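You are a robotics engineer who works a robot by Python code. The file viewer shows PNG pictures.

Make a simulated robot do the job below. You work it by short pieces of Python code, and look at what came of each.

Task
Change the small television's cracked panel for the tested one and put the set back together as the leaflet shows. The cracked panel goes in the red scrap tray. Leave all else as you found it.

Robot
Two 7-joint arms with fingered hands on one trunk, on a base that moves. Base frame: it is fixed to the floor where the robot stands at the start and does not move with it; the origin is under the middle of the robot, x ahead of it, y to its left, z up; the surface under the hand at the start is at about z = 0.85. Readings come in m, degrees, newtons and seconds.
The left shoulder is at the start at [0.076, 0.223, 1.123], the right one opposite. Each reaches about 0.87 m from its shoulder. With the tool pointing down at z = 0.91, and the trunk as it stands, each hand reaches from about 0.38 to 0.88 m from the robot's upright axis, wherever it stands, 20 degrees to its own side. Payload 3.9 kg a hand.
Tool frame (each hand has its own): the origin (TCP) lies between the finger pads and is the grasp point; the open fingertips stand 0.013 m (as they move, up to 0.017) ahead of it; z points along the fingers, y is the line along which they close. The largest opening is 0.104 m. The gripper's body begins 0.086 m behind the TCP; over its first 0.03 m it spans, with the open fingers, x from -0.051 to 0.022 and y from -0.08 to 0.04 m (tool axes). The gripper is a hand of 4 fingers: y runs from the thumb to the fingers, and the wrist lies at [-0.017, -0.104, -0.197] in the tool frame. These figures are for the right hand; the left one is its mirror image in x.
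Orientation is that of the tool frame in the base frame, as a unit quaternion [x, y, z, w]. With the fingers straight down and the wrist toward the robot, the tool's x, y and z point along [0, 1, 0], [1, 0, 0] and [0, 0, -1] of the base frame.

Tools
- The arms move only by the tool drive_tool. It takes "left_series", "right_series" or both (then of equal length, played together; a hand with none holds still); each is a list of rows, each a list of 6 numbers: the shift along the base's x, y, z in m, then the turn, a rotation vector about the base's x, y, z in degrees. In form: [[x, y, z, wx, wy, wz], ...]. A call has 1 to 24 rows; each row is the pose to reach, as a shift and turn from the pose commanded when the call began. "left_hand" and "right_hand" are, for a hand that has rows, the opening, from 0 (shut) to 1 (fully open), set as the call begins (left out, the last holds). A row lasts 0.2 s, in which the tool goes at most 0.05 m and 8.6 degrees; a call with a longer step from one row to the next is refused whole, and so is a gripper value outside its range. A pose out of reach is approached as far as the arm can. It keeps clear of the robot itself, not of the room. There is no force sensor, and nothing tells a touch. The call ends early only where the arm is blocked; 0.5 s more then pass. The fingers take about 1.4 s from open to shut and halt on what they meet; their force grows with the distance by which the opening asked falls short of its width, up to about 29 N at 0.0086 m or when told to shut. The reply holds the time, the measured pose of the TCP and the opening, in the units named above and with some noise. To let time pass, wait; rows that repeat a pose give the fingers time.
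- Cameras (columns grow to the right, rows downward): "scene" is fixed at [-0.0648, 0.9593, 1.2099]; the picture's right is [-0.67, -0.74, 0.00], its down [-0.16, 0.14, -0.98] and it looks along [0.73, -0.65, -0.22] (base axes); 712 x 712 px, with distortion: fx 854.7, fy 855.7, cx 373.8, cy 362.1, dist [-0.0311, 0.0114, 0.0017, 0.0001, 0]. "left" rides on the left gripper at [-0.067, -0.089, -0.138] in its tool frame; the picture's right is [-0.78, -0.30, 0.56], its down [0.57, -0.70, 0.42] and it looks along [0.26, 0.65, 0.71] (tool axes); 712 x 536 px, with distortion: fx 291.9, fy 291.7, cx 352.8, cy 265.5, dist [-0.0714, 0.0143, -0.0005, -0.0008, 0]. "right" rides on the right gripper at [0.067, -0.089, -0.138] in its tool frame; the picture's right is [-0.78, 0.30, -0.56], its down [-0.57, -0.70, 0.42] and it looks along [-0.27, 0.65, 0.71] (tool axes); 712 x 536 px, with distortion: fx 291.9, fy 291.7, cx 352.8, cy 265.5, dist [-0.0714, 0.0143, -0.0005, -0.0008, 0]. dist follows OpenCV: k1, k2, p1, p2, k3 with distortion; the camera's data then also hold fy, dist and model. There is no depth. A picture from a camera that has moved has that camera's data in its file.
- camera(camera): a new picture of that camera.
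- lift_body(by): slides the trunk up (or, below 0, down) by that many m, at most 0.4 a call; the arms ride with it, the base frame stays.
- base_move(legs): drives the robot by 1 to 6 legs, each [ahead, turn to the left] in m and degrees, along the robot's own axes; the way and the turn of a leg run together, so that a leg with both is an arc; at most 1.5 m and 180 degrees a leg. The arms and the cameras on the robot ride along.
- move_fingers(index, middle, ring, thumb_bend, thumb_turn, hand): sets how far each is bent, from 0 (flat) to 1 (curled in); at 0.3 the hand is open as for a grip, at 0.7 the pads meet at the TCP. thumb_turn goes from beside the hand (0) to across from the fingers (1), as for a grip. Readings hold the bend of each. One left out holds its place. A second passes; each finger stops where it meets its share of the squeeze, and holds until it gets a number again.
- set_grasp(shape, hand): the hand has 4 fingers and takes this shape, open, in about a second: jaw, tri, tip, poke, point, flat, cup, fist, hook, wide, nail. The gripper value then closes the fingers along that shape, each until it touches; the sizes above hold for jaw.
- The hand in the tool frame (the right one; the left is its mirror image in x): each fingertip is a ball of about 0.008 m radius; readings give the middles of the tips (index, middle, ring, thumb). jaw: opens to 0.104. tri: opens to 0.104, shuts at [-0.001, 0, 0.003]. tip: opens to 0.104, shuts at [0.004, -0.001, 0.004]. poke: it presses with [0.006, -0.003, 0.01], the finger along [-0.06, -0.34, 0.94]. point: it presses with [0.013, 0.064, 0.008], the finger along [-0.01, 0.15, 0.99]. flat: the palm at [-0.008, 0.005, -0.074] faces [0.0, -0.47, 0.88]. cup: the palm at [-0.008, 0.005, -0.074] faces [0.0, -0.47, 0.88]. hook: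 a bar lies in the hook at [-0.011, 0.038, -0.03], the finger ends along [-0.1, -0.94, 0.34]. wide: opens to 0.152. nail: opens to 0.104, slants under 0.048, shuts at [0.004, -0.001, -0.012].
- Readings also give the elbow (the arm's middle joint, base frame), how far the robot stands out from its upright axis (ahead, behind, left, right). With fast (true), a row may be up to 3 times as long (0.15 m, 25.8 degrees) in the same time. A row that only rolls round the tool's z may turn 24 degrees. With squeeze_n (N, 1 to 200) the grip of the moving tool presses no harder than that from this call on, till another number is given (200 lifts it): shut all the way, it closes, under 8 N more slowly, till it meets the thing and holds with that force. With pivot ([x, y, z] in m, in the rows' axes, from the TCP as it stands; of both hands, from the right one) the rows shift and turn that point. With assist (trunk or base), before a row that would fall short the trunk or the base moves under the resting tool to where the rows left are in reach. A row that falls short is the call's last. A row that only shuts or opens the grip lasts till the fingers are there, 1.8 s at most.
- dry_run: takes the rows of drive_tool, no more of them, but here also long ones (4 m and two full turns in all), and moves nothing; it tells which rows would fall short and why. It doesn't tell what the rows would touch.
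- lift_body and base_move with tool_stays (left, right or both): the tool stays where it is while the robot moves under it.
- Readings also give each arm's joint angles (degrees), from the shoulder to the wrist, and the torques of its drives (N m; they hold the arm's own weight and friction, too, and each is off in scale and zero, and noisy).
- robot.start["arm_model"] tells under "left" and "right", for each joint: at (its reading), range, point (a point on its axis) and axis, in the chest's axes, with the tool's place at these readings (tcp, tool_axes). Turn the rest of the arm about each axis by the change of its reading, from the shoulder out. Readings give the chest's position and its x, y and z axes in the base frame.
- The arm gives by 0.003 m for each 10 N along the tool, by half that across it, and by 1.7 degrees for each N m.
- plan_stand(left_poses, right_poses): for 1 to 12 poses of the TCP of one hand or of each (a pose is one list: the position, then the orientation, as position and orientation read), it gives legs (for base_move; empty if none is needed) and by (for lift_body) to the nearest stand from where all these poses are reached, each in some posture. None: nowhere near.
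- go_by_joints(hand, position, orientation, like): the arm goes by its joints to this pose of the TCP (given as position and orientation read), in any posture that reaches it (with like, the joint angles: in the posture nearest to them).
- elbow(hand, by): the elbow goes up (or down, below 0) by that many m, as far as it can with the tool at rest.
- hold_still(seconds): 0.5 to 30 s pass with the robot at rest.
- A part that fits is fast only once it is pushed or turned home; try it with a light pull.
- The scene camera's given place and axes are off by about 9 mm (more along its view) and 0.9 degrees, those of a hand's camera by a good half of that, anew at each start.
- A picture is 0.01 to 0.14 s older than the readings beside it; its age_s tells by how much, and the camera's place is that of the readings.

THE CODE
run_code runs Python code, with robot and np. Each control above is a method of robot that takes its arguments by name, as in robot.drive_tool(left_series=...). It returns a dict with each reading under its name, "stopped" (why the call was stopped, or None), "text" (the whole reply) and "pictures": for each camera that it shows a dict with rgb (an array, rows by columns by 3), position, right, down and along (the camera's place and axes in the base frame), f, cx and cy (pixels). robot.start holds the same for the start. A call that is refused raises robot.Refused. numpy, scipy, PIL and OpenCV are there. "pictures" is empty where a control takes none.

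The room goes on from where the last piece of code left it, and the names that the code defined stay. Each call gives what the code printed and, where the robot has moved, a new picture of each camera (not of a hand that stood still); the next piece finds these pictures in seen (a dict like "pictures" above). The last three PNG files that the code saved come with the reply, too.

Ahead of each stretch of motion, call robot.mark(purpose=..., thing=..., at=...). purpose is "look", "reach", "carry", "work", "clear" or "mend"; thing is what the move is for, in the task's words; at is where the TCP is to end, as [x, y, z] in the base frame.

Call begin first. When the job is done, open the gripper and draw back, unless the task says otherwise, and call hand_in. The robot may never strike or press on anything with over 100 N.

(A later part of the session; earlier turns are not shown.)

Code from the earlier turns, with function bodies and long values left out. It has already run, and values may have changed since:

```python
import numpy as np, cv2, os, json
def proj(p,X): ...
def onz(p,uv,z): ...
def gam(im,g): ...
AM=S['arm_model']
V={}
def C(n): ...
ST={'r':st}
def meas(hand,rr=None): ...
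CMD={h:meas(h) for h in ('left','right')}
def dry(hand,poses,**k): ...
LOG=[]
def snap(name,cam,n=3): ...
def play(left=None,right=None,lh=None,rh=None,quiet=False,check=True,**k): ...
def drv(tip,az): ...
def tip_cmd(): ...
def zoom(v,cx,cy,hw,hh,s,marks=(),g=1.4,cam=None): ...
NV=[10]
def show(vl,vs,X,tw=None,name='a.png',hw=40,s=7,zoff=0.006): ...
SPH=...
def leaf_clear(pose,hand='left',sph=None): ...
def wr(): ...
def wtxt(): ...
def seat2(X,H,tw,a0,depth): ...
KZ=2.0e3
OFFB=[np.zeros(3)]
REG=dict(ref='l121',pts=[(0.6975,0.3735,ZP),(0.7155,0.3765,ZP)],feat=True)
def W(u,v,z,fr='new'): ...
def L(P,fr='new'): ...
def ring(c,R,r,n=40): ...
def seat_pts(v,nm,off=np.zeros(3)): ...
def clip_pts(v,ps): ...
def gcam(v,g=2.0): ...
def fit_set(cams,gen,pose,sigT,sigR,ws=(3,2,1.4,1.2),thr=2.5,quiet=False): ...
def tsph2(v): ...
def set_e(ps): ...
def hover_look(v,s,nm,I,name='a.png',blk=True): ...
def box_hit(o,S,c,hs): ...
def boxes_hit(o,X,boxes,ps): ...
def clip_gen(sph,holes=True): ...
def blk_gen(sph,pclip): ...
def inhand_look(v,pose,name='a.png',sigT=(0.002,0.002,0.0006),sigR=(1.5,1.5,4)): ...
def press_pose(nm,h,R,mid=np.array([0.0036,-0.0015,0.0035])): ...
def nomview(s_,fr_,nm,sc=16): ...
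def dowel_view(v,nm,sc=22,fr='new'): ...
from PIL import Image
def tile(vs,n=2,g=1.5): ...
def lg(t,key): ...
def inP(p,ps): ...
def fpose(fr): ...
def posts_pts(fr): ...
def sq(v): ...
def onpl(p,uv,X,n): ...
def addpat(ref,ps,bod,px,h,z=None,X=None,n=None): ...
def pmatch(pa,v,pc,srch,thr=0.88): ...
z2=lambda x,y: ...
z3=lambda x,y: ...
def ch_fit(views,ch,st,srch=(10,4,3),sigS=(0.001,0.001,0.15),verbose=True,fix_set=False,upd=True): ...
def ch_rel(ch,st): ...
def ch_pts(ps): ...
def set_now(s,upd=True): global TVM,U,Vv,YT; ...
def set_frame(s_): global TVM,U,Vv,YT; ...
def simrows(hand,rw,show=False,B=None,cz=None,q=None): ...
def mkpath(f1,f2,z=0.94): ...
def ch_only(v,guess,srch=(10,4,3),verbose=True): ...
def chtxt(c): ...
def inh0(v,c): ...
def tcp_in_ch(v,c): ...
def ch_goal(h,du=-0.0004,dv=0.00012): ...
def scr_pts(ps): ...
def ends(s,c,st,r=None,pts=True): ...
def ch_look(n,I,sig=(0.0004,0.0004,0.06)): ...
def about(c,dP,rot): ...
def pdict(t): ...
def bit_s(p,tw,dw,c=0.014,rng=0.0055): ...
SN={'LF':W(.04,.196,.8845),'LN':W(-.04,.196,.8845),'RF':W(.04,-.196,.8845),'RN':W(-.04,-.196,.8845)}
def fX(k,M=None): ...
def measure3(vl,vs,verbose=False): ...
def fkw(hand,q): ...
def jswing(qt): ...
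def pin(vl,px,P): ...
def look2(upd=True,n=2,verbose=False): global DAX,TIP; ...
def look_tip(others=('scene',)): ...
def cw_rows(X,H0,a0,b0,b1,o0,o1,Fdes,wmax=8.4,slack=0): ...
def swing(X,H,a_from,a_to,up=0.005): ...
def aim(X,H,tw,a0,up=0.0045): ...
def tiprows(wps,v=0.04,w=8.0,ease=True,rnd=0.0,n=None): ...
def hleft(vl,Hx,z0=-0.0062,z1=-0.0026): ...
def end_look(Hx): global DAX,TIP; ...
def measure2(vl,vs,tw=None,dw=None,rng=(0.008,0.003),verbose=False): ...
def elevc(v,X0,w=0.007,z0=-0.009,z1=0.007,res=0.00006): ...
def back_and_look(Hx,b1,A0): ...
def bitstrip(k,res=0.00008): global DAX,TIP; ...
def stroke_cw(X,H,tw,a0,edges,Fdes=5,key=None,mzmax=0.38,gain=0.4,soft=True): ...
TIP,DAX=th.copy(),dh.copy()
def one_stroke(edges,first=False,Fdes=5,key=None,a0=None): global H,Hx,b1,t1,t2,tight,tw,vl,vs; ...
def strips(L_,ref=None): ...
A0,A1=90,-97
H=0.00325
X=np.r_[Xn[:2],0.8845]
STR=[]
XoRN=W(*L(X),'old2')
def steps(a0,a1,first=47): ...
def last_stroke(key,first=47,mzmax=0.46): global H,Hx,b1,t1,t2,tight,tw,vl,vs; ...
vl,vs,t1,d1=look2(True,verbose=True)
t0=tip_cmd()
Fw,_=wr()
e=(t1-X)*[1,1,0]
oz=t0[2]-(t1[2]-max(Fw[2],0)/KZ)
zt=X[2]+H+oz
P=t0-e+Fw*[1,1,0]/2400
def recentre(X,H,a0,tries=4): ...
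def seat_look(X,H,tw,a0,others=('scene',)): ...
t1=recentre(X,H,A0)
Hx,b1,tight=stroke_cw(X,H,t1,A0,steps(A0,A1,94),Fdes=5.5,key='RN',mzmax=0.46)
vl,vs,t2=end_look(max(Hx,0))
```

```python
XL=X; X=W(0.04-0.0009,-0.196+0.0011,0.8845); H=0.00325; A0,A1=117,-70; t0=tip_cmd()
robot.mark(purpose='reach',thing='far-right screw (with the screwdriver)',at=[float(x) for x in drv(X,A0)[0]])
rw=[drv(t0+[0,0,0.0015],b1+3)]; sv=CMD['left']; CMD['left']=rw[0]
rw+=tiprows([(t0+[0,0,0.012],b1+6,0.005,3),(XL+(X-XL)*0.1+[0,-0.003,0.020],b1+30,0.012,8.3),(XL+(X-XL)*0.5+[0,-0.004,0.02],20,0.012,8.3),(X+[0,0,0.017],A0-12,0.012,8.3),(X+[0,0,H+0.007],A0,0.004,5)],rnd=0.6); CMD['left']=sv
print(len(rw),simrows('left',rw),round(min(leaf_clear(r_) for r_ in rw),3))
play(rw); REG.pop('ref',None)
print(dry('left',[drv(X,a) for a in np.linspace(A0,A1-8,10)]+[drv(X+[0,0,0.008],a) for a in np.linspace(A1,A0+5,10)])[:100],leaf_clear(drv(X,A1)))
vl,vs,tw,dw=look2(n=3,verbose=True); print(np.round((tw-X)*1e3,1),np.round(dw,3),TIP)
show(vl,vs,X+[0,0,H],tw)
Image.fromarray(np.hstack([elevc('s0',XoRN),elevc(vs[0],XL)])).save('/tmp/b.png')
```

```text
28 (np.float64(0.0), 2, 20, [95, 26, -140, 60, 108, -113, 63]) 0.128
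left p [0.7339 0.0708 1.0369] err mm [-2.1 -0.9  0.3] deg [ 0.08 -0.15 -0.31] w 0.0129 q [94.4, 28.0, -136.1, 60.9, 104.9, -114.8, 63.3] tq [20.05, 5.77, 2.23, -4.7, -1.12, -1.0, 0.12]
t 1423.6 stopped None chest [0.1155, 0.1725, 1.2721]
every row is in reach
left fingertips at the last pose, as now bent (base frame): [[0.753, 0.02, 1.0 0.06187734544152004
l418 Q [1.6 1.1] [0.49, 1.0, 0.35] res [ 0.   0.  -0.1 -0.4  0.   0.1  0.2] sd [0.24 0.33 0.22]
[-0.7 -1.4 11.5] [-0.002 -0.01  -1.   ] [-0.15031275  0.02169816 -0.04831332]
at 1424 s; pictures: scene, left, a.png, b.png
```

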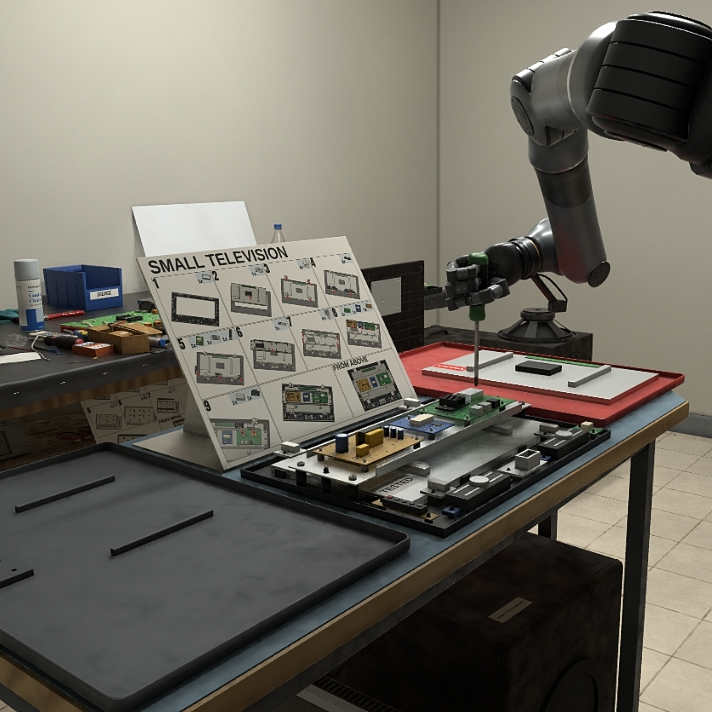

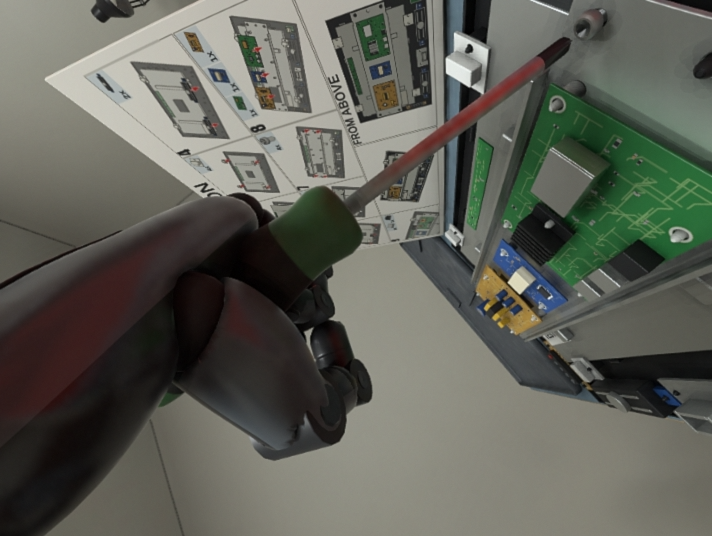

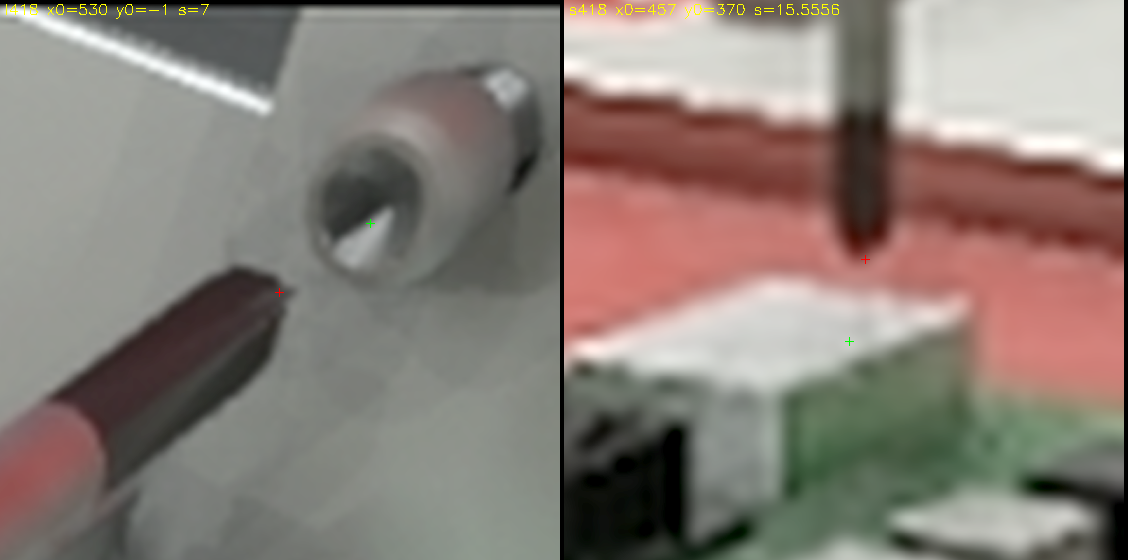

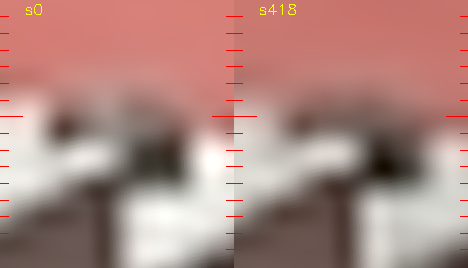

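```python
Xn=onz(C(vl),(530+372/7-.5,-1+206/7-.5),0.8845+H); print(np.round((L(Xn)-L(X))*1e3,2), np.round(proj(C(vs[0]),Xn)-proj(C(vs[0]),X+[0,0,H]),2))
X=np.r_[Xn[:2],0.8845]; SN['RF']=X
REG['ref']=vl; REG['pts']=[tuple(onz(C(vl),p_,z_)) for p_,z_ in [((558,104),0.8935),((616,142),0.8925),((637,158),0.8925),((680,236),0.8935),((660,185),0.8925)]]
robot.mark(purpose='work',thing='far-right screw',at=[float(x) for x in drv(X,A0)[0]])
STR=[]; OFFB[0]=np.zeros(3)
one_stroke([24,A1],first=True,key='RF')
for i in range(2):
    if one_stroke([24,A1],key='RF'): break
strips(STR); set_now(vs[0],upd=False); print(ST['r']['left_joint angles'])
```

```text
[ 0.28 -0.8   3.25] [ 0.12 -0.13]
seat [-0.4 -0.1 -2.8] F [-0.   0.8  3.4] Mz -0.06
24: F [0. 0. 4.] Mz -0.02 | -70: F [ 0. -1.  7.] Mz 0.12
   end tip [-0.2 -1.1 -2.6]
   l421 tip-head [-0.6 -1.3  5.3] TIP [-0.1504  0.0213 -0.049 ] t 1437.1
seat [ 0.3 -2.3  0.3] F [-0.7  0.9  6.2] Mz -0.05
  tip [ 0.3 -2.3  0.3] [-0.1506  0.0209 -0.0487]
  tip [-0.4 -0.2  2.5] [-0.1505  0.0208 -0.0493]
  tip [-0.1  0.4 -2.5] [-0.1511  0.0206 -0.0499]
24: F [ 2. -0.  6.] Mz -0.03 | -70: F [ 1. -2.  8.] Mz 0.03
   end tip [-0.8 -0.3 -2.7]
   l427 tip-head [-0.8 -3.   7. ] TIP [-0.15    0.0197 -0.0504] t 1453.5
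seat [-0.2  0.1 -2.8] F [-0.7  0.8  3.5] Mz -0.01
24: F [1. 1. 7.] Mz 0.06 | -70: F [-0. -1.  6.] Mz 0.02
   end tip [-0.5 -1.1 -2.9]
[('l420', 2.85, np.float64(3.2)), ('l426', 2.45, np.float64(2.76)), ('l429', 2.05, np.float64(2.17))]
set shift mm [0.02 0.17] deg -0.034
[86.2, 69.6, -125.0, 67.1, -139.6, -64.0, 142.4]
at 1461 s; pictures: scene, left, a.png
```

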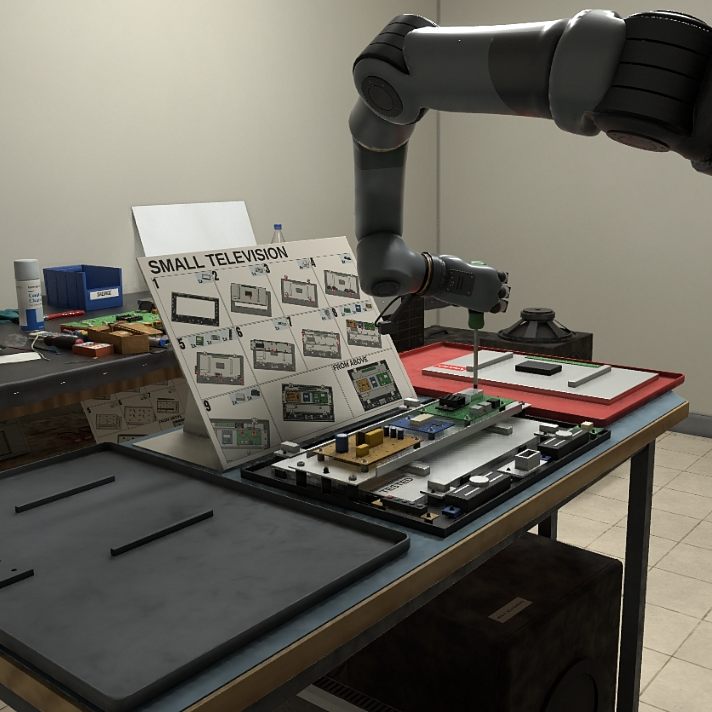

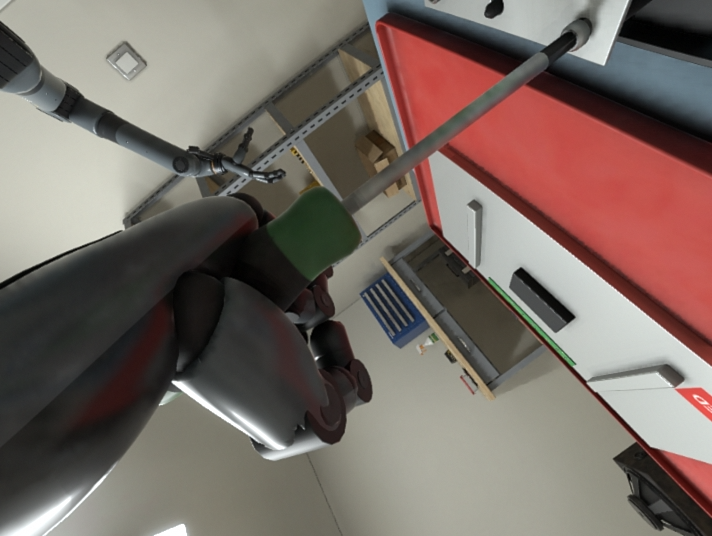

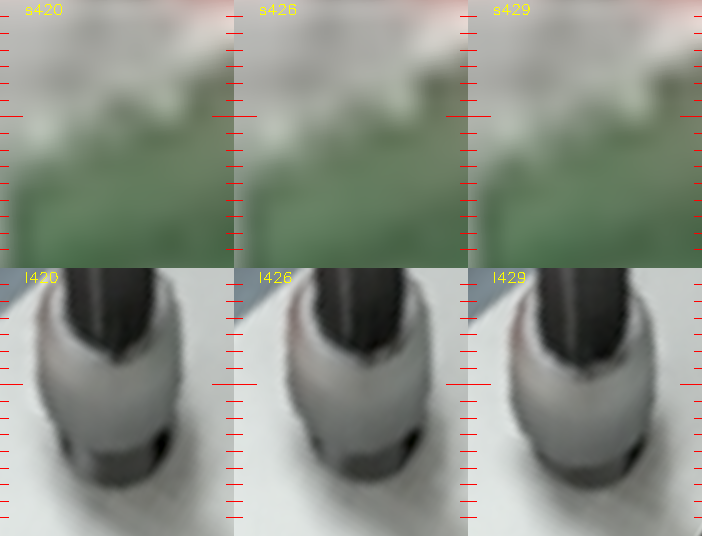

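```python
for i in range(4):
    if one_stroke([24,A1],key='RF'): break
strips(STR[-5:]); set_now(vs[0],upd=False); print(ST['r']['left_joint angles'],Hx,tight,leaf_clear(CMD['left']))
```

```text
l430 tip-head [-1.6 -5.   5.7] TIP [-0.1522  0.0154 -0.0535] t 1468.2
  re-aimed [ 0.3 -1.5  6.6] [-0.1522  0.0148 -0.0539]
seat [-0.3 -0.3 -2.9] F [-0.2  0.2  0.8] Mz -0.03
24: F [ 2. -0.  6.] Mz -0.03 | -70: F [ 1. -1.  6.] Mz 0.06
   end tip [-0.9 -1.  -2.4]
   l434 tip-head [-0.4 -1.8  7.5] TIP [-0.1515  0.0128 -0.0547] t 1482.2
seat [-0.2 -0.5 -2.7] F [-1.   1.1  6.6] Mz -0.04
24: F [0. 1. 7.] Mz 0.04 | -70: F [ 0. -1.  6.] Mz 0.03
   end tip [-0.  -1.  -2.9]
   l437 tip-head [5.2 5.7 2.8] TIP [-0.1531  0.0193 -0.0495] t 1495.9
  re-aimed [0.7 0.  6.9] [-0.1526  0.0196 -0.0495]
seat [-0.8 -0.6 -2.3] F [0.6 0.2 0.9] Mz -0.05
24: F [ 0. -1. -0.] Mz -0.05 | -70: F [-0. -1.  4.] Mz 0.15
   end tip [ 0.4 -1.8 -3. ]
   l441 tip-head [-3.6 -4.1  5. ] TIP [-0.1534  0.0138 -0.0527] t 1510.1
  re-aimed [-0.8 -2.   8. ] [-0.1522  0.0128 -0.0538]
seat [-0.1 -0.1 -3.3] F [-1.8  0.7  8.7] Mz -0.07
24: F [1. 0. 4.] Mz 0.05 | -70: F [ 1. -0.  7.] Mz 0.15
   end tip [ 0.3  0.  -3.3]
[('l429', 2.05, np.float64(2.17)), ('l433', 1.65, np.float64(2.3)), ('l436', 1.25, np.float64(1.4)), ('l440', 0.85, np.float64(0.84)), ('l444', 0.45, np.float64(0.19))]
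set shift mm [0.01 0.17] deg -0.036
[85.6, 68.4, -126.9, 64.8, -135.6, -68.1, 142.6] 0.0004499999999999988 False 0.05514644218957136
at 1518 s; pictures: scene, left, a.png
```

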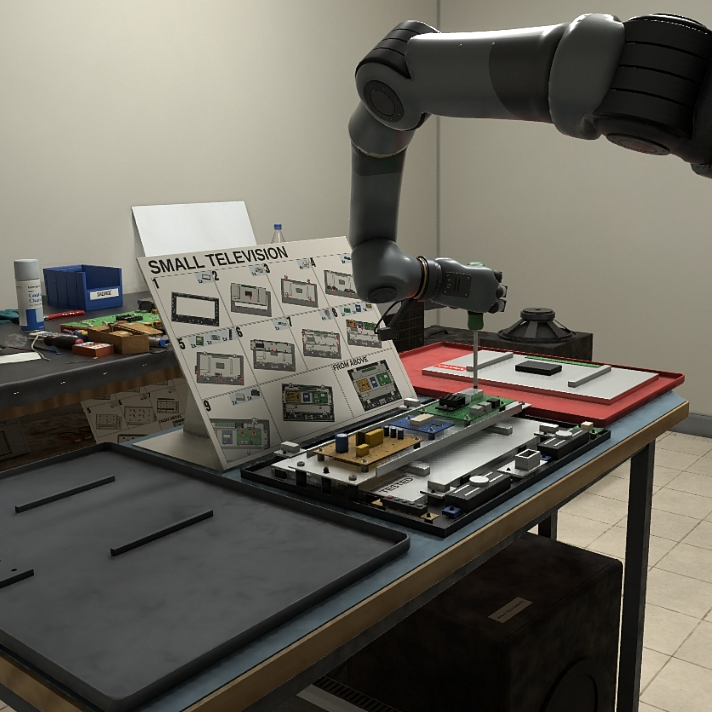

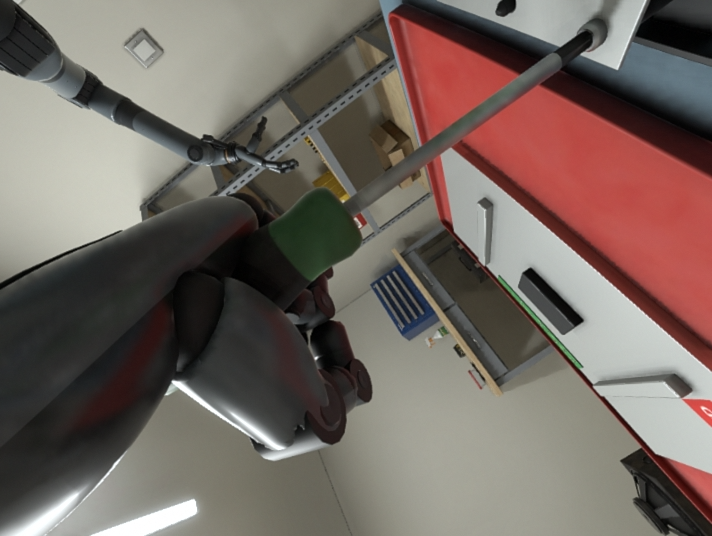

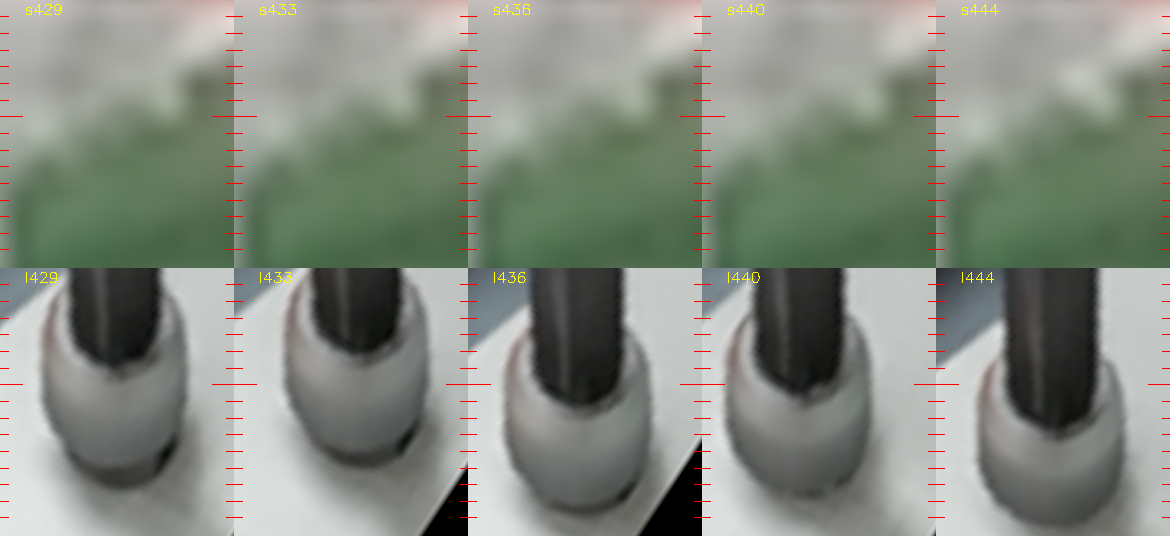

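```python
import inspect
print(A0,A1,b1,X,TIP,DAX,Hx)
print(wtxt())
```

```text
117 -70 -70 [0.7647496 0.0043523 0.8845   ] [-0.15132608  0.01297946 -0.05135222] [-0.9865466   0.09716295  0.13147309] 0.0004499999999999988
F [ 0.7 -0.1  6.9] Mz 0.16
at 1518 s; pictures: none, as the robot has not moved
```

```python
robot.mark(purpose='work',thing='far-right screw',at=[float(x) for x in np.round(CMD['left'][0],3)])
tight=last_stroke('RF',94)
print(tight,Hx,b1,wtxt())
```

```text
l445 tip-head [1.2 1.3 4.9] TIP [-0.1518  0.0151 -0.051 ] t 1525.8
seat [ 0.1 -0.7 -2. ] F [-0.5  0.2 -0.3] Mz 0.15
23: F [ 1. -0.  6.] Mz 0.03 | -24: F [ 1. -1.  8.] Mz 0.06 | -70: F [-0. -0.  7.] Mz 0.02
   end tip [-0.4 -1.4 -2.9]
False 4.999999999999872e-05 -70 F [-0.3 -0.1  6.8] Mz 0.02
at 1536 s; pictures: scene
```

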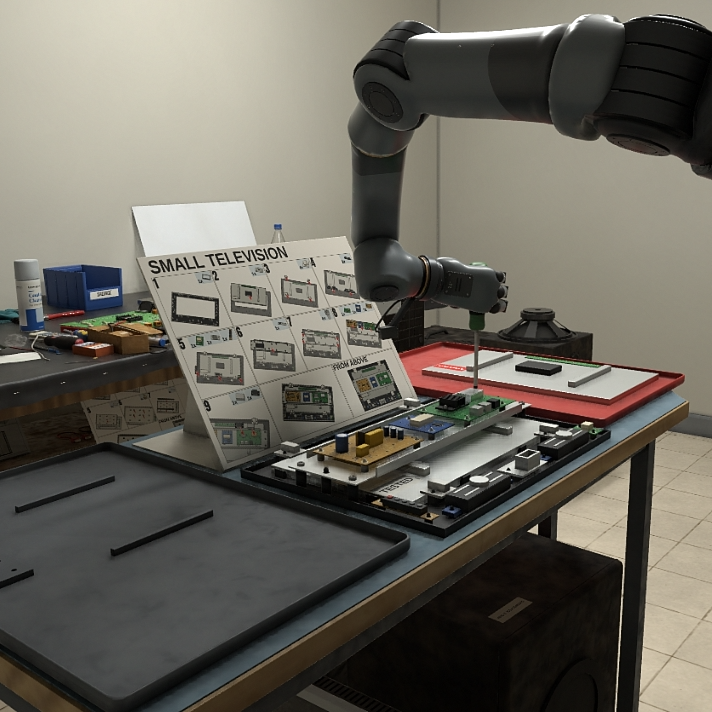

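```python
tight=last_stroke('RF',47)
print(tight,Hx,b1,wtxt())
```

```text
l448 tip-head [-1.7 -7.6  6.6] TIP [-0.1515  0.008  -0.0578] t 1546.3
  re-aimed [-1.  -2.   3.9] [-0.154   0.0094 -0.0561]
seat [ 0.   0.1 -2.8] F [-0.3 -0.2  0.7] Mz -0.03
70: F [1. 1. 9.] Mz -0.04 | 23: F [ 0. -0.  6.] Mz 0.10 | -24: F [ 1. -1.  3.] Mz 0.21 | -48: F [ 1. -2.  6.] Mz 0.38 | -70: F [ 0. -2.  5.] Mz 0.54
True -0.00035000000000000135 -70 F [ 0.2 -2.   5.1] Mz 0.54
at 1559 s; pictures: scene, left
```

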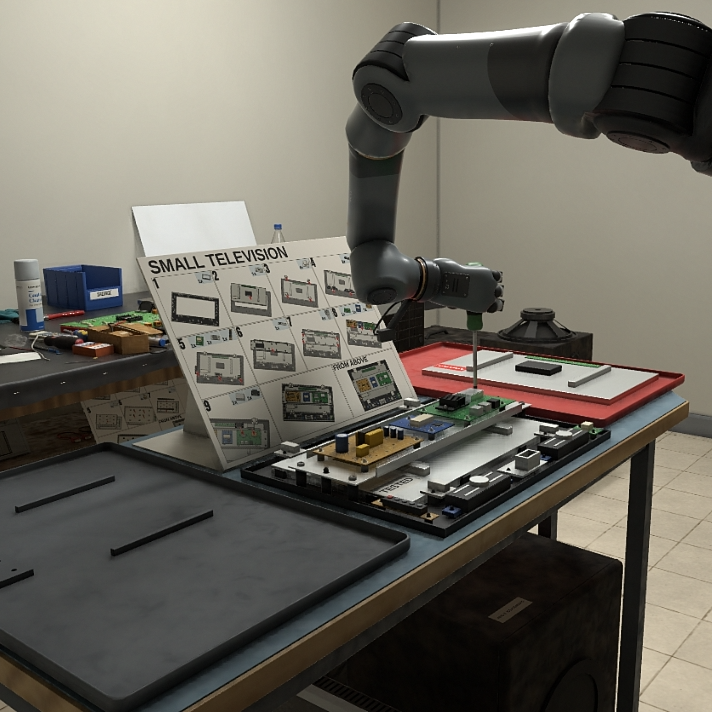

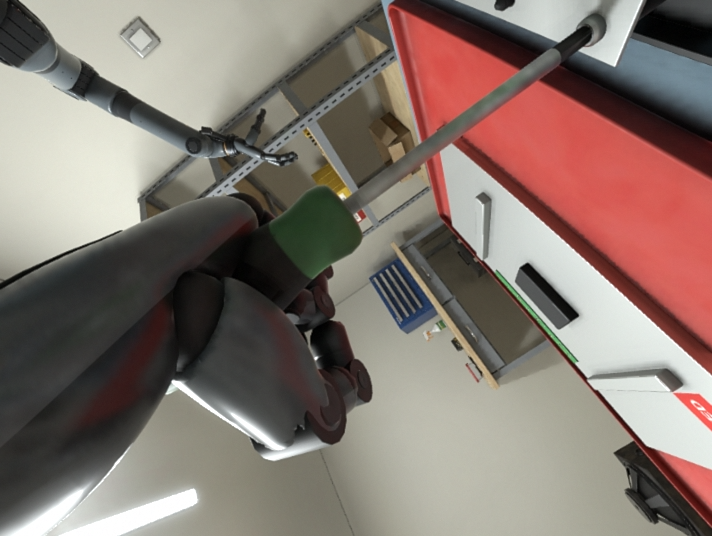

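```python
from PIL import Image
Image.fromarray(tile(['l0','l1','l2','l3'],2)).save('a.png')
Image.fromarray(tile(['l4','l6','l7','s0'],2)).save('b.png')
print([k for k in V.keys()][:120])
```

```text
['s0', 'l0', 'r0', 'l1', 'r1', 'l2', 'r2', 's2', 'l3', 's3', 'l4', 'l5', 'l6', 'l7', 'r7', 's7', 'l11', 's11', 'r11', 'l12', 's12', 'r12', 'l13', 's13', 'r13', 'l14', 's14', 'r14', 'l15', 's15', 'r15', 'l16', 's16', 'r16', 'l17', 's17', 'r18', 'l18', 's18', 'r19', 'l19', 's19', 'r20', 'l20', 's20', 'r21', 'l21', 's21', 'r22', 'l22', 's22', 'r23', 'l23', 's23', 'r24', 'l24', 's24', 'r25', 'l25', 's25', 'r26', 'l26', 's26', 'l31', 's31', 'l32', 's32', 'l33', 's33', 'l34', 's34', 'l35', 's35', 'l36', 's36', 'l37', 's37', 'l38', 's38', 'l39', 's39', 'l40', 's40', 'l41', 's41', 'l42', 's42', 'l43', 's43', 'l44', 's44', 'l45', 's45', 'l46', 's46', 'l47', 's47', 'l48', 's48', 'l49', 's49', 'l50', 's50', 'l51', 's51', 'l52', 's52', 'l53', 's53', 'l54', 's54', 'r54', 'l55', 's55', 'r55', 'l56', 's56', 'l57', 's57', 'l58']
at 1559 s; pictures: a.png, b.png
```

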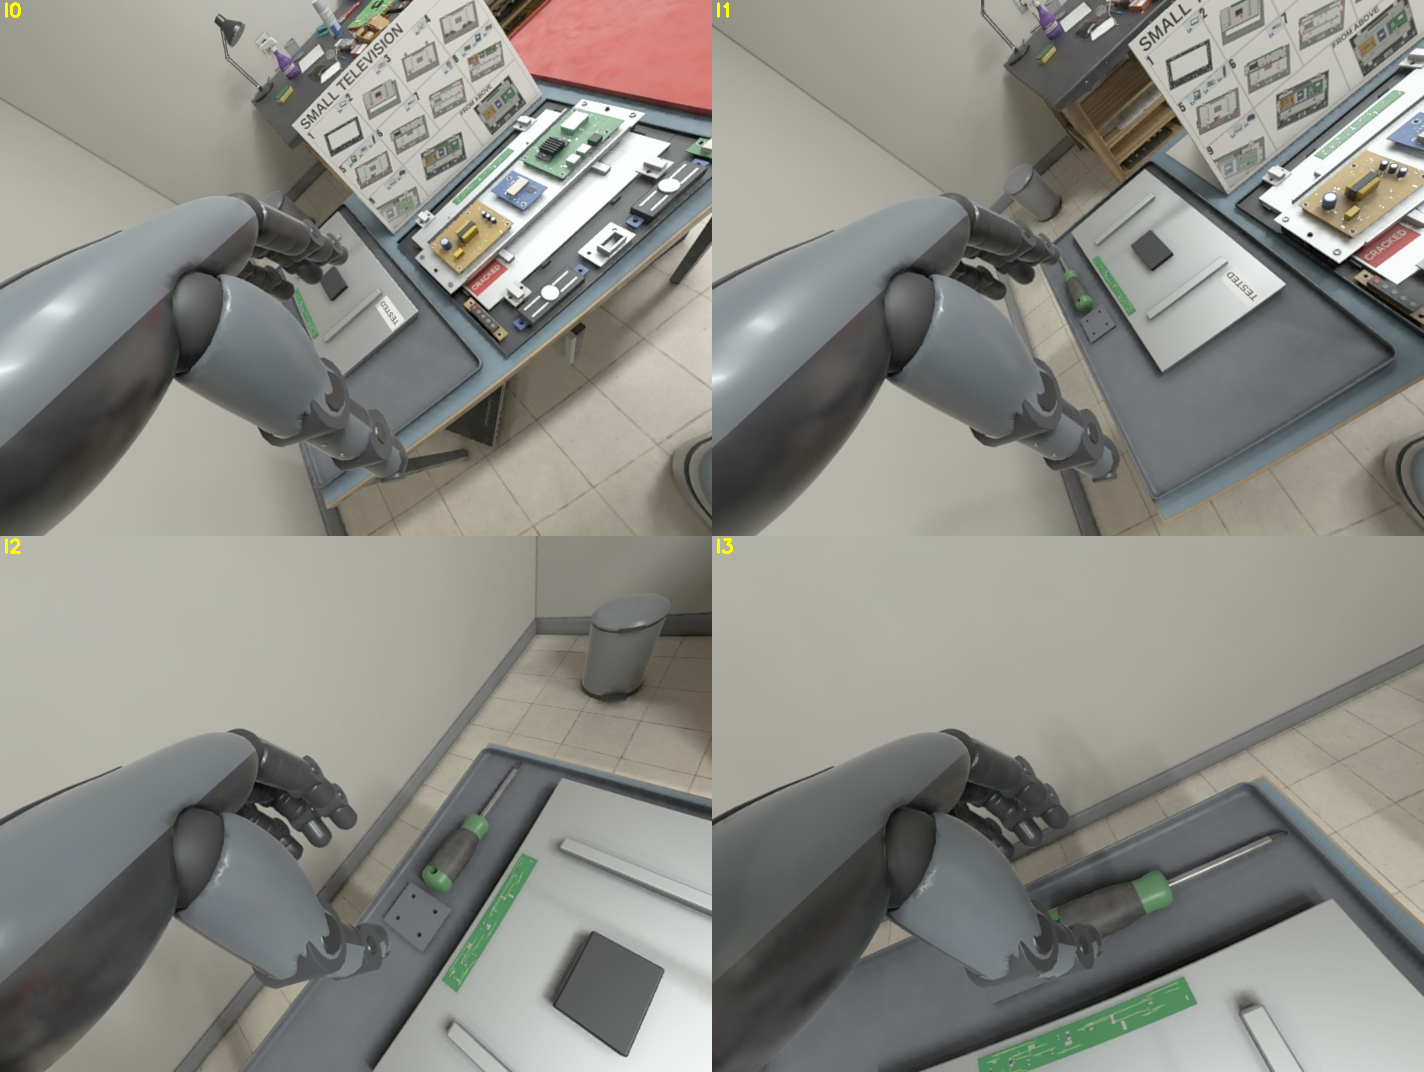

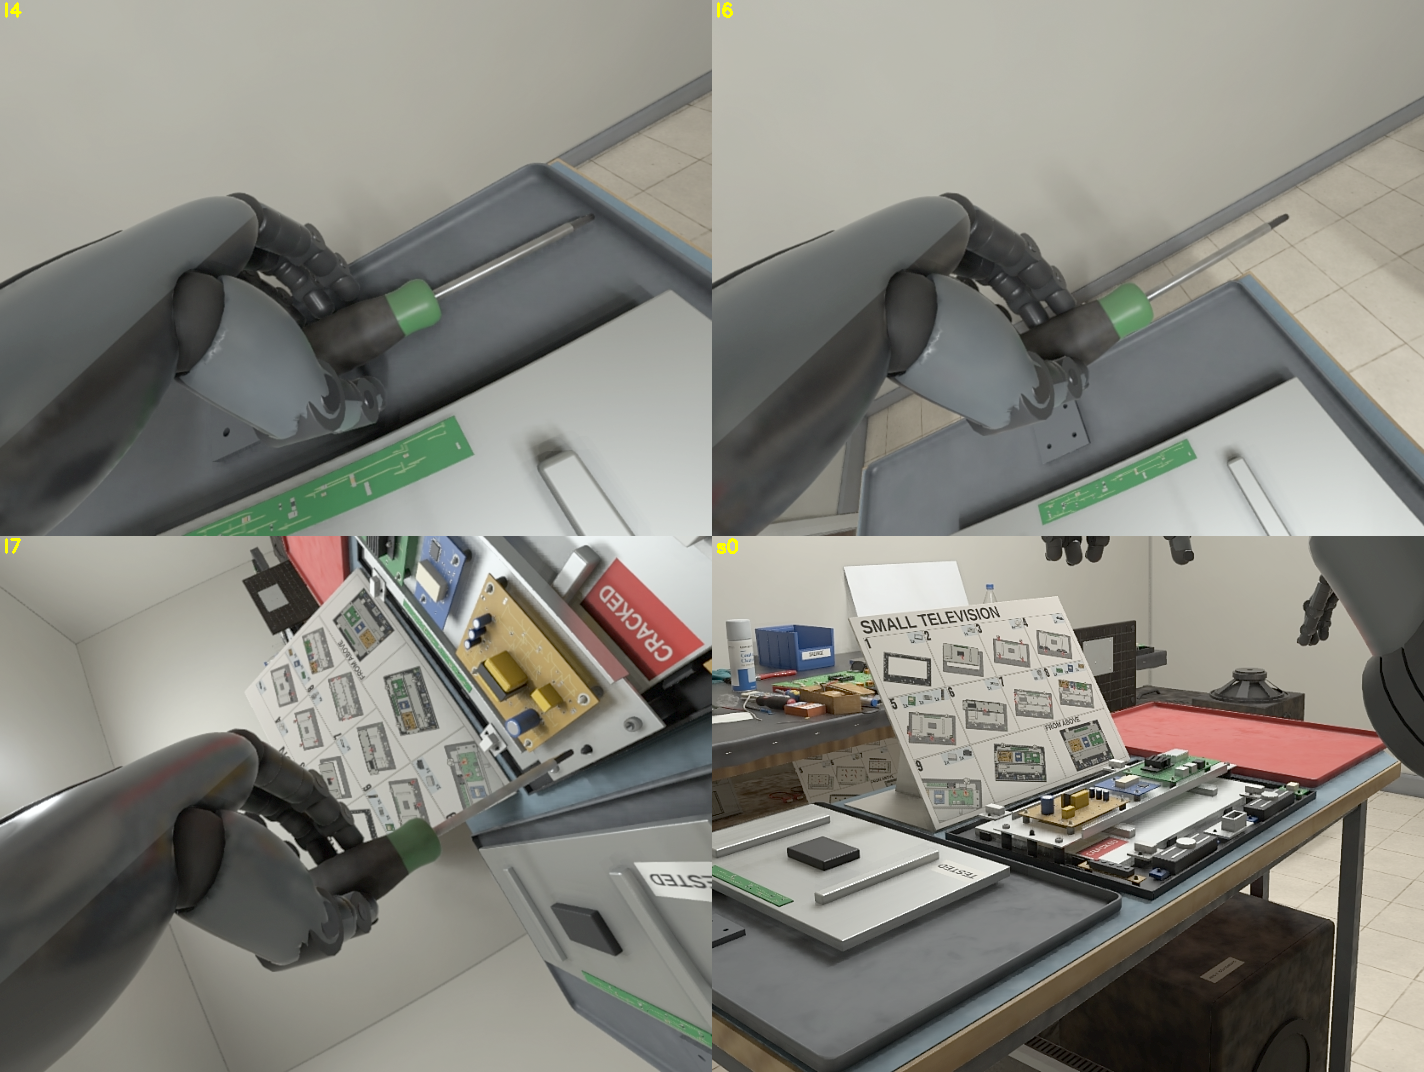

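```python
vl,vs,tw,dw=look2(False,n=3,verbose=True); print(vl,vs,tw,dw)
p,R=meas('left'); print('tip tool',R.T@(tw-p),'dir tool',R.T@dw)
seenb={}
for i,t in enumerate(LOG):
    try: d=pdict(t)
    except Exception as e: continue
    for h in('left','right'):
        if h+'_bend' in d and h+'_fingertips' in d:
            k=(h,d.get(h+'_shape'),tuple(np.round(d[h+'_bend'],1)))
            if k not in seenb: seenb[k]=(i,d[h+'_bend'],d[h+'_fingertips'])
for k,v in seenb.items():
    if k[1] in('fingers','jaw','fist','hook'): print(k[0],k[1],v)
show(vl,vs,X,tw)
```

```text
l451 Q [1.6 1.1] [0.51, 1.0, 0.65] res [-0.  -0.   0.4 -1.1  0.2  0.2  0. ] sd [0.25 0.35 0.23]
l451 ['s451'] [0.76475129 0.00388349 0.88145288] [-0.02068724 -0.01499236 -0.99967358]
tip tool [-0.15342099  0.01212462 -0.05296275] dir tool [-0.98569009  0.10667473  0.13052029]
left jaw (0, [0.48, 0.48, 0.48, 0.48, 1.0], [[-0.0098, 0.0356, 0.0044], [0.0108, 0.0364, 0.0043], [0.033, 0.0366, -0.0001], [0.0, -0.0371, 0.0035]])
right jaw (0, [0.3, 0.3, 0.3, 0.3, 0.98], [[0.0116, 0.0595, 0.0034], [-0.0107, 0.0593, 0.0044], [-0.0344, 0.0604, 0.0004], [0.0001, -0.0603, 0.0017]])
left jaw (3, [0.61, 0.6, 0.64, 0.6, 1.0], [[-0.0099, 0.02, 0.004], [0.0111, 0.02, 0.004], [0.0313, 0.016, 0.0014], [0.0003, -0.0218, 0.0024]])
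left jaw (9, [0.63, 0.62, 0.66, 0.6, 1.0], [[-0.0077, 0.017, 0.0042], [0.0109, 0.0189, 0.0034], [0.0314, 0.0143, -0.0001], [0.0008, -0.0208, 0.0021]])
right jaw (12, [0.59, 0.58, 0.58, 0.58, 1.0], [[0.0089, 0.0229, 0.004], [-0.0114, 0.0223, 0.0046], [-0.0309, 0.0242, 0.0004], [0.0001, -0.0224, 0.0023]])
right jaw (14, [0.7, 0.7, 0.7, 0.68, 1.0], [[0.007, 0.0041, 0.0051], [-0.0112, 0.0083, 0.0026], [-0.0304, 0.0067, 0.0005], [0.0, -0.0123, 0.003]])
left jaw (16, [0.36, 0.36, 0.36, 0.36, 0.98], [[-0.0123, 0.0509, 0.004], [0.011, 0.0523, 0.0035], [0.034, 0.0512, 0.0005], [0.0001, -0.0532, 0.003]])
left fingers (17, [0.56, 0.57, 0.56, 0.36, 0.98], [[-0.0095, 0.0264, 0.0039], [0.0103, 0.0264, 0.0005], [0.0321, 0.0259, -0.0002], [0.0001, -0.0532, 0.003]])
left fingers (18, [0.88, 0.96, 0.93, 0.36, 0.98], [[-0.0054, -0.0176, -0.0314], [0.0112, -0.0142, -0.0487], [0.0289, -0.0193, -0.0485], [0.0001, -0.0532, 0.003]])
left fingers (19, [0.96, 0.97, 1.0, 0.36, 0.98], [[-0.007, -0.0112, -0.0489], [0.0109, -0.0112, -0.0529], [0.0293, -0.0098, -0.0606], [0.0001, -0.0532, 0.003]])
right jaw (19, [0.46, 0.46, 0.46, 0.47, 1.0], [[0.0099, 0.039, 0.0042], [-0.0111, 0.039, 0.0041], [-0.0328, 0.0386, 0.0012], [0.0, -0.0403, 0.003]])
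left fingers (65, [0.98, 0.99, 0.99, 1.0, 1.0], [[-0.0079, -0.0058, -0.0546], [0.0109, -0.0068, -0.0548], [0.0301, -0.0091, -0.0603], [-0.0057, -0.0118, -0.0259]])
right fingers (192, [0.16, 0.16, 0.16, 0.26, 0.97], [[0.0128, 0.0771, -0.0073], [-0.0112, 0.0818, -0.0022], [-0.0378, 0.0783, -0.0079], [-0.0007, -0.0679, -0.002]])
at 1559 s; pictures: a.png
```

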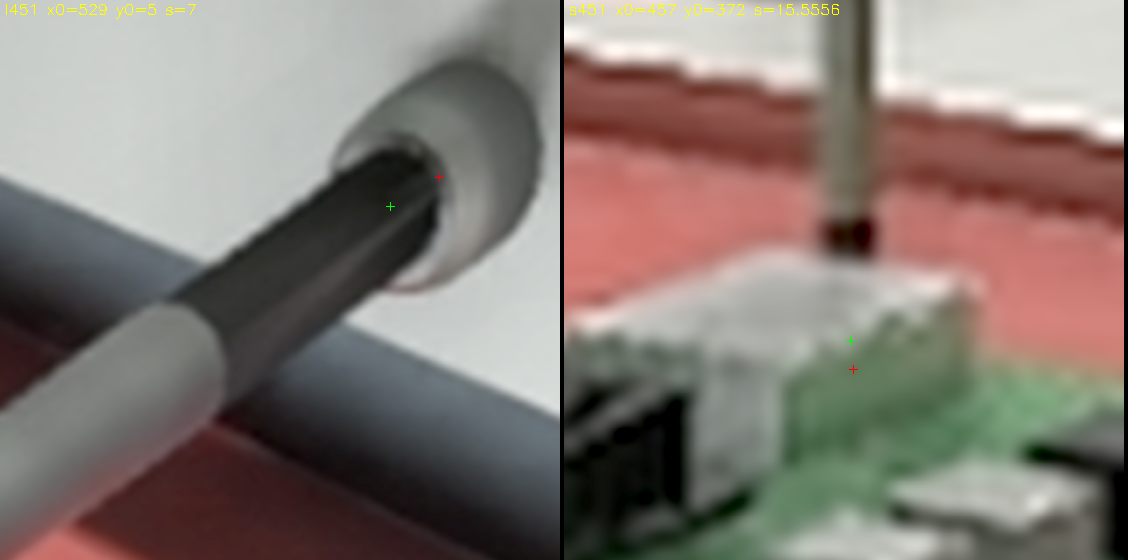

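```python
p,R=meas('left'); ft=np.array(ST['r']['left_fingertips'])
ims=[]
for v_,hw_,s_ in(('l451',200,2.0),('s451',80,5.0)):
    cam=C(v_); mk=[(proj(cam,tw-dw*d),(255,0,0)) for d in np.arange(0,0.21,0.0205)]+[(proj(cam,p+R@f),(0,255,255)) for f in ft]+[(proj(cam,p),(255,255,0))]
    c=proj(cam,tw-dw*0.135); ims.append(zoom(v_,c[0],c[1],hw_,hw_,s_,mk,g=1.8))
Image.fromarray(np.hstack(ims)).save('a.png')
for i in (14,15,16,17,18,19,20,21,22,64,65,66):
    d=pdict(LOG[i]); print(i,d.get('time_s'),d.get('left_position'),d.get('left_orientation'),d.get('left_bend'),d.get('left_width'))
Image.fromarray(tile(['r19','r20','r21','r22'],2)).save('b.png')
```

```text
14 51.8 [0.5943, 0.4326, 1.1385] [0.706, -0.439, 0.491, 0.262] [0.65, 0.61, 0.65, 0.6, 1.0] 0.023
15 53.4 [0.5942, 0.4326, 1.1387] [0.706, -0.439, 0.491, 0.262] [0.49, 0.48, 0.48, 0.49, 1.0] 0.0554
16 55.5 [0.6343, 0.3676, 1.1247] [0.611, -0.337, 0.6, 0.391] [0.36, 0.36, 0.36, 0.36, 0.98] 0.0878
17 57.4 [0.6343, 0.3678, 1.1245] [0.611, -0.337, 0.6, 0.391] [0.56, 0.57, 0.56, 0.36, 0.98] 0.0649
18 61.9 [0.6343, 0.3677, 1.1245] [0.611, -0.337, 0.6, 0.391] [0.88, 0.96, 0.93, 0.36, 0.98] 0.0352
19 64.4 [0.6343, 0.3678, 1.1243] [0.611, -0.337, 0.6, 0.39] [0.96, 0.97, 1.0, 0.36, 0.98] 0.052
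20 69.3 [0.6339, 0.3678, 1.1245] [0.612, -0.336, 0.601, 0.39] [0.96, 0.97, 1.0, 0.36, 0.98] 0.052
21 71.5 [0.6107, 0.3233, 1.0301] [-0.469, 0.643, -0.457, -0.397] [0.96, 0.98, 1.0, 0.36, 0.98] 0.0529
22 72.5 [0.6105, 0.3196, 1.0243] [-0.467, 0.645, -0.459, -0.394] [0.96, 0.98, 1.0, 0.36, 0.98] 0.0528
64 244.5 [0.6116, 0.321, 1.0366] [-0.462, 0.609, -0.479, -0.432] [0.98, 1.0, 1.0, 0.36, 0.98] 0.0585
65 252.6 [0.6125, 0.3118, 1.035] [-0.482, 0.582, -0.488, -0.436] [0.98, 0.99, 0.99, 1.0, 1.0] 0.0128
66 253.7 [0.6112, 0.3118, 1.0313] [-0.484, 0.586, -0.484, -0.433] [0.98, 1.0, 1.0, 1.0, 1.0] 0.0129
at 1559 s; pictures: a.png, b.png
```

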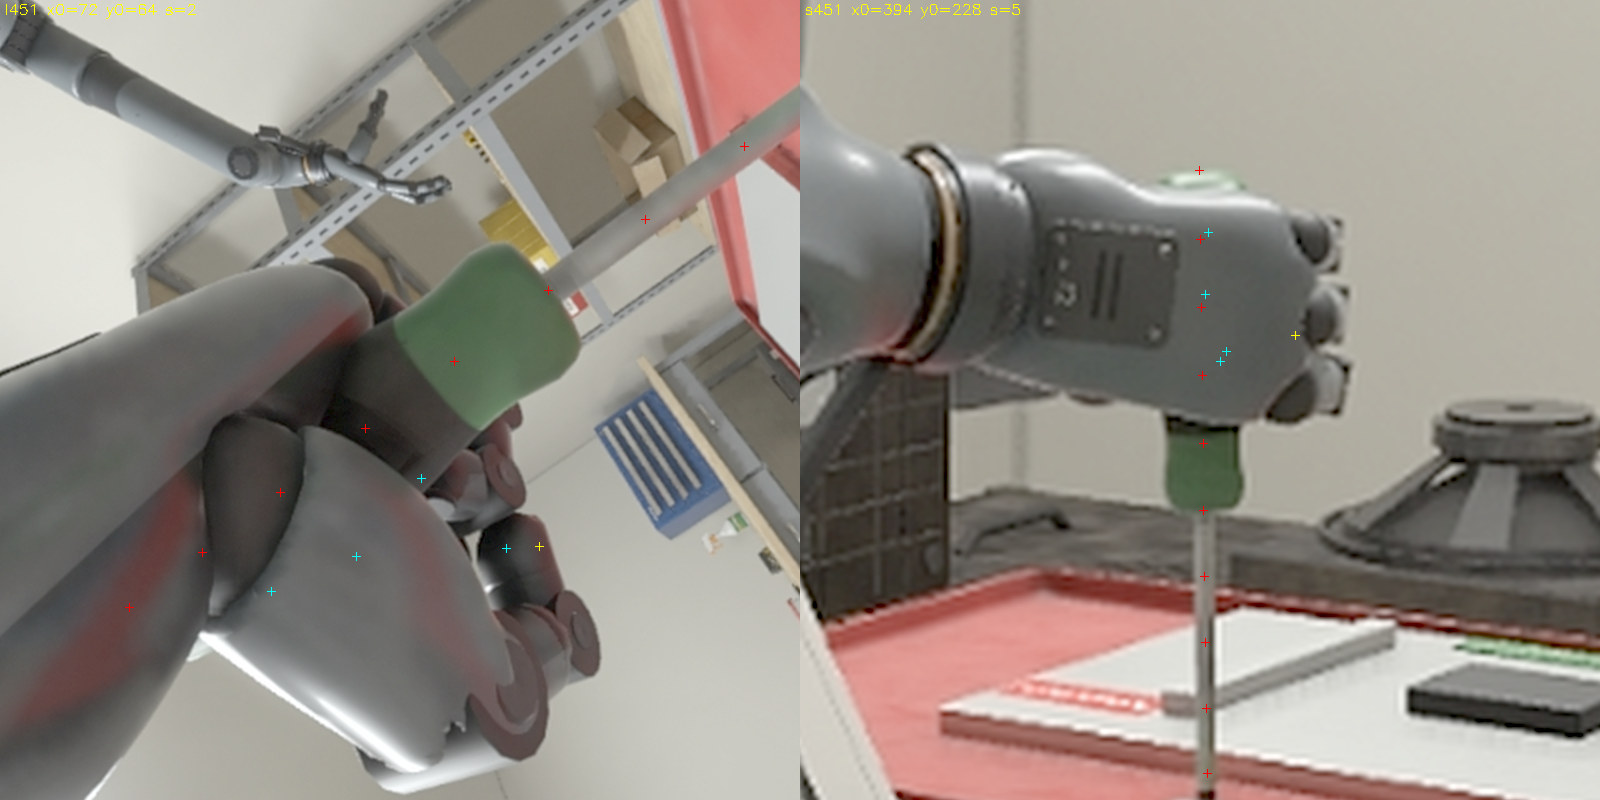

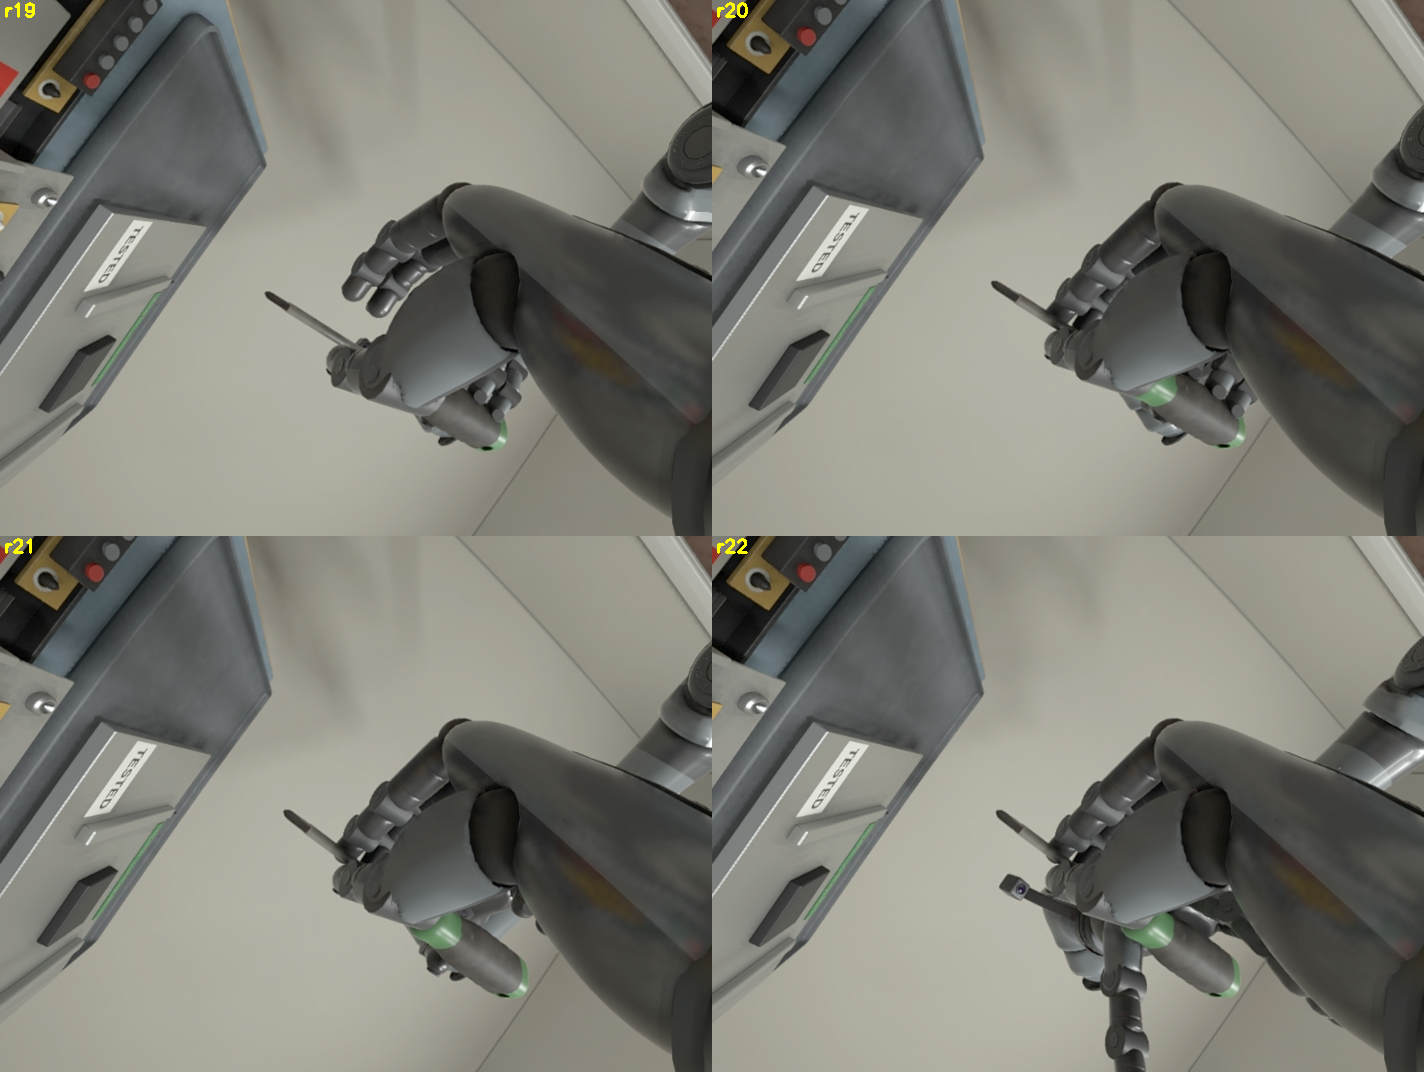

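```python
for i in (0,1,2,3,4):
    d=pdict(LOG[i]); print(i,d.get('time_s'),d.get('robot x, y, heading'),d.get('chest position'),d.get('left_position'),d.get('left_joint angles'))
print(AM['left']['range'])
print(SPH)
def topview(v,x0,x1,y0,y1,z,res=0.0005):
    xs=np.arange(x1,x0,-res); ys=np.arange(y1,y0,-res); Xg,Yg=np.meshgrid(xs,ys,indexing='ij'); P=np.c_[Xg.ravel(),Yg.ravel(),np.full(Xg.size,z)]
    uv=np.array(proj(C(v),P),np.float32).reshape(len(xs),len(ys),2)
    im=gam(cv2.remap(V[v]['rgb'],uv[...,0],uv[...,1],cv2.INTER_LINEAR),1.6).copy()
    for x in np.arange(np.ceil(x0/0.05)*0.05,x1,0.05):
        r_=int((x1-x)/res); cv2.line(im,(0,r_),(12,r_),(255,255,0),1); cv2.putText(im,'%.2f'%x,(14,r_+4),0,0.4,(255,255,0),1)
    for y in np.arange(np.ceil(y0/0.05)*0.05,y1,0.05):
        c_=int((y1-y)/res); cv2.line(im,(c_,0),(c_,12),(255,255,0),1); cv2.putText(im,'%.2f'%y,(c_-14,26),0,0.4,(255,255,0),1)
    return im
Image.fromarray(np.hstack([topview('l2',0.62,1.02,0.60,0.86,0.865),topview('l3',0.62,1.02,0.60,0.86,0.865),topview('l6',0.62,1.02,0.60,0.86,0.865)])).save('a.png')
```

```text
0 10.4 [0.1182, 0.1757, 4.3] [0.116, 0.1745, 1.1198] [0.7002, 0.7196, 1.0545] [44.3, 78.9, -27.2, 96.5, 48.0, -93.9, 87.7]
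1 12.2 [0.1182, 0.1757, 4.3] [0.1163, 0.173, 1.1193] [0.7888, 0.7594, 0.9541] [61.1, 53.7, -44.1, 54.6, 33.2, -90.4, 106.7]
2 14.2 [0.1182, 0.1757, 4.3] [0.1166, 0.173, 1.1193] [0.7954, 0.7552, 0.878] [60.1, 46.6, -47.3, 43.6, 32.2, -83.4, 105.4]
3 15.5 [0.1182, 0.1757, 4.3] [0.1166, 0.1729, 1.1193] [0.7953, 0.7556, 0.8782] [60.2, 46.6, -47.3, 43.6, 32.2, -83.4, 105.4]
4 23.0 [0.1182, 0.1757, 4.3] [0.117, 0.1739, 1.2826] [0.6257, 0.3821, 1.0773] [54.4, 75.6, -89.7, 138.5, -18.4, -71.5, 25.2]
[[-66.0, 170.0], [-23.0, 147.0], [-147.0, 147.0], [2.0, 144.0], [-164.0, 164.0], [-115.0, 115.0], [-172.0, 172.0]]
{'wrist': (array([ 0.017, -0.104, -0.197]), 0.05), 'cam': (array([-0.067, -0.089, -0.138]), 0.035), 'palm': (array([ 0.01, -0.03, -0.1 ]), 0.05), 'fist': (array([ 0.012,  0.015, -0.04 ]), 0.045)}
at 1559 s; pictures: a.png
```

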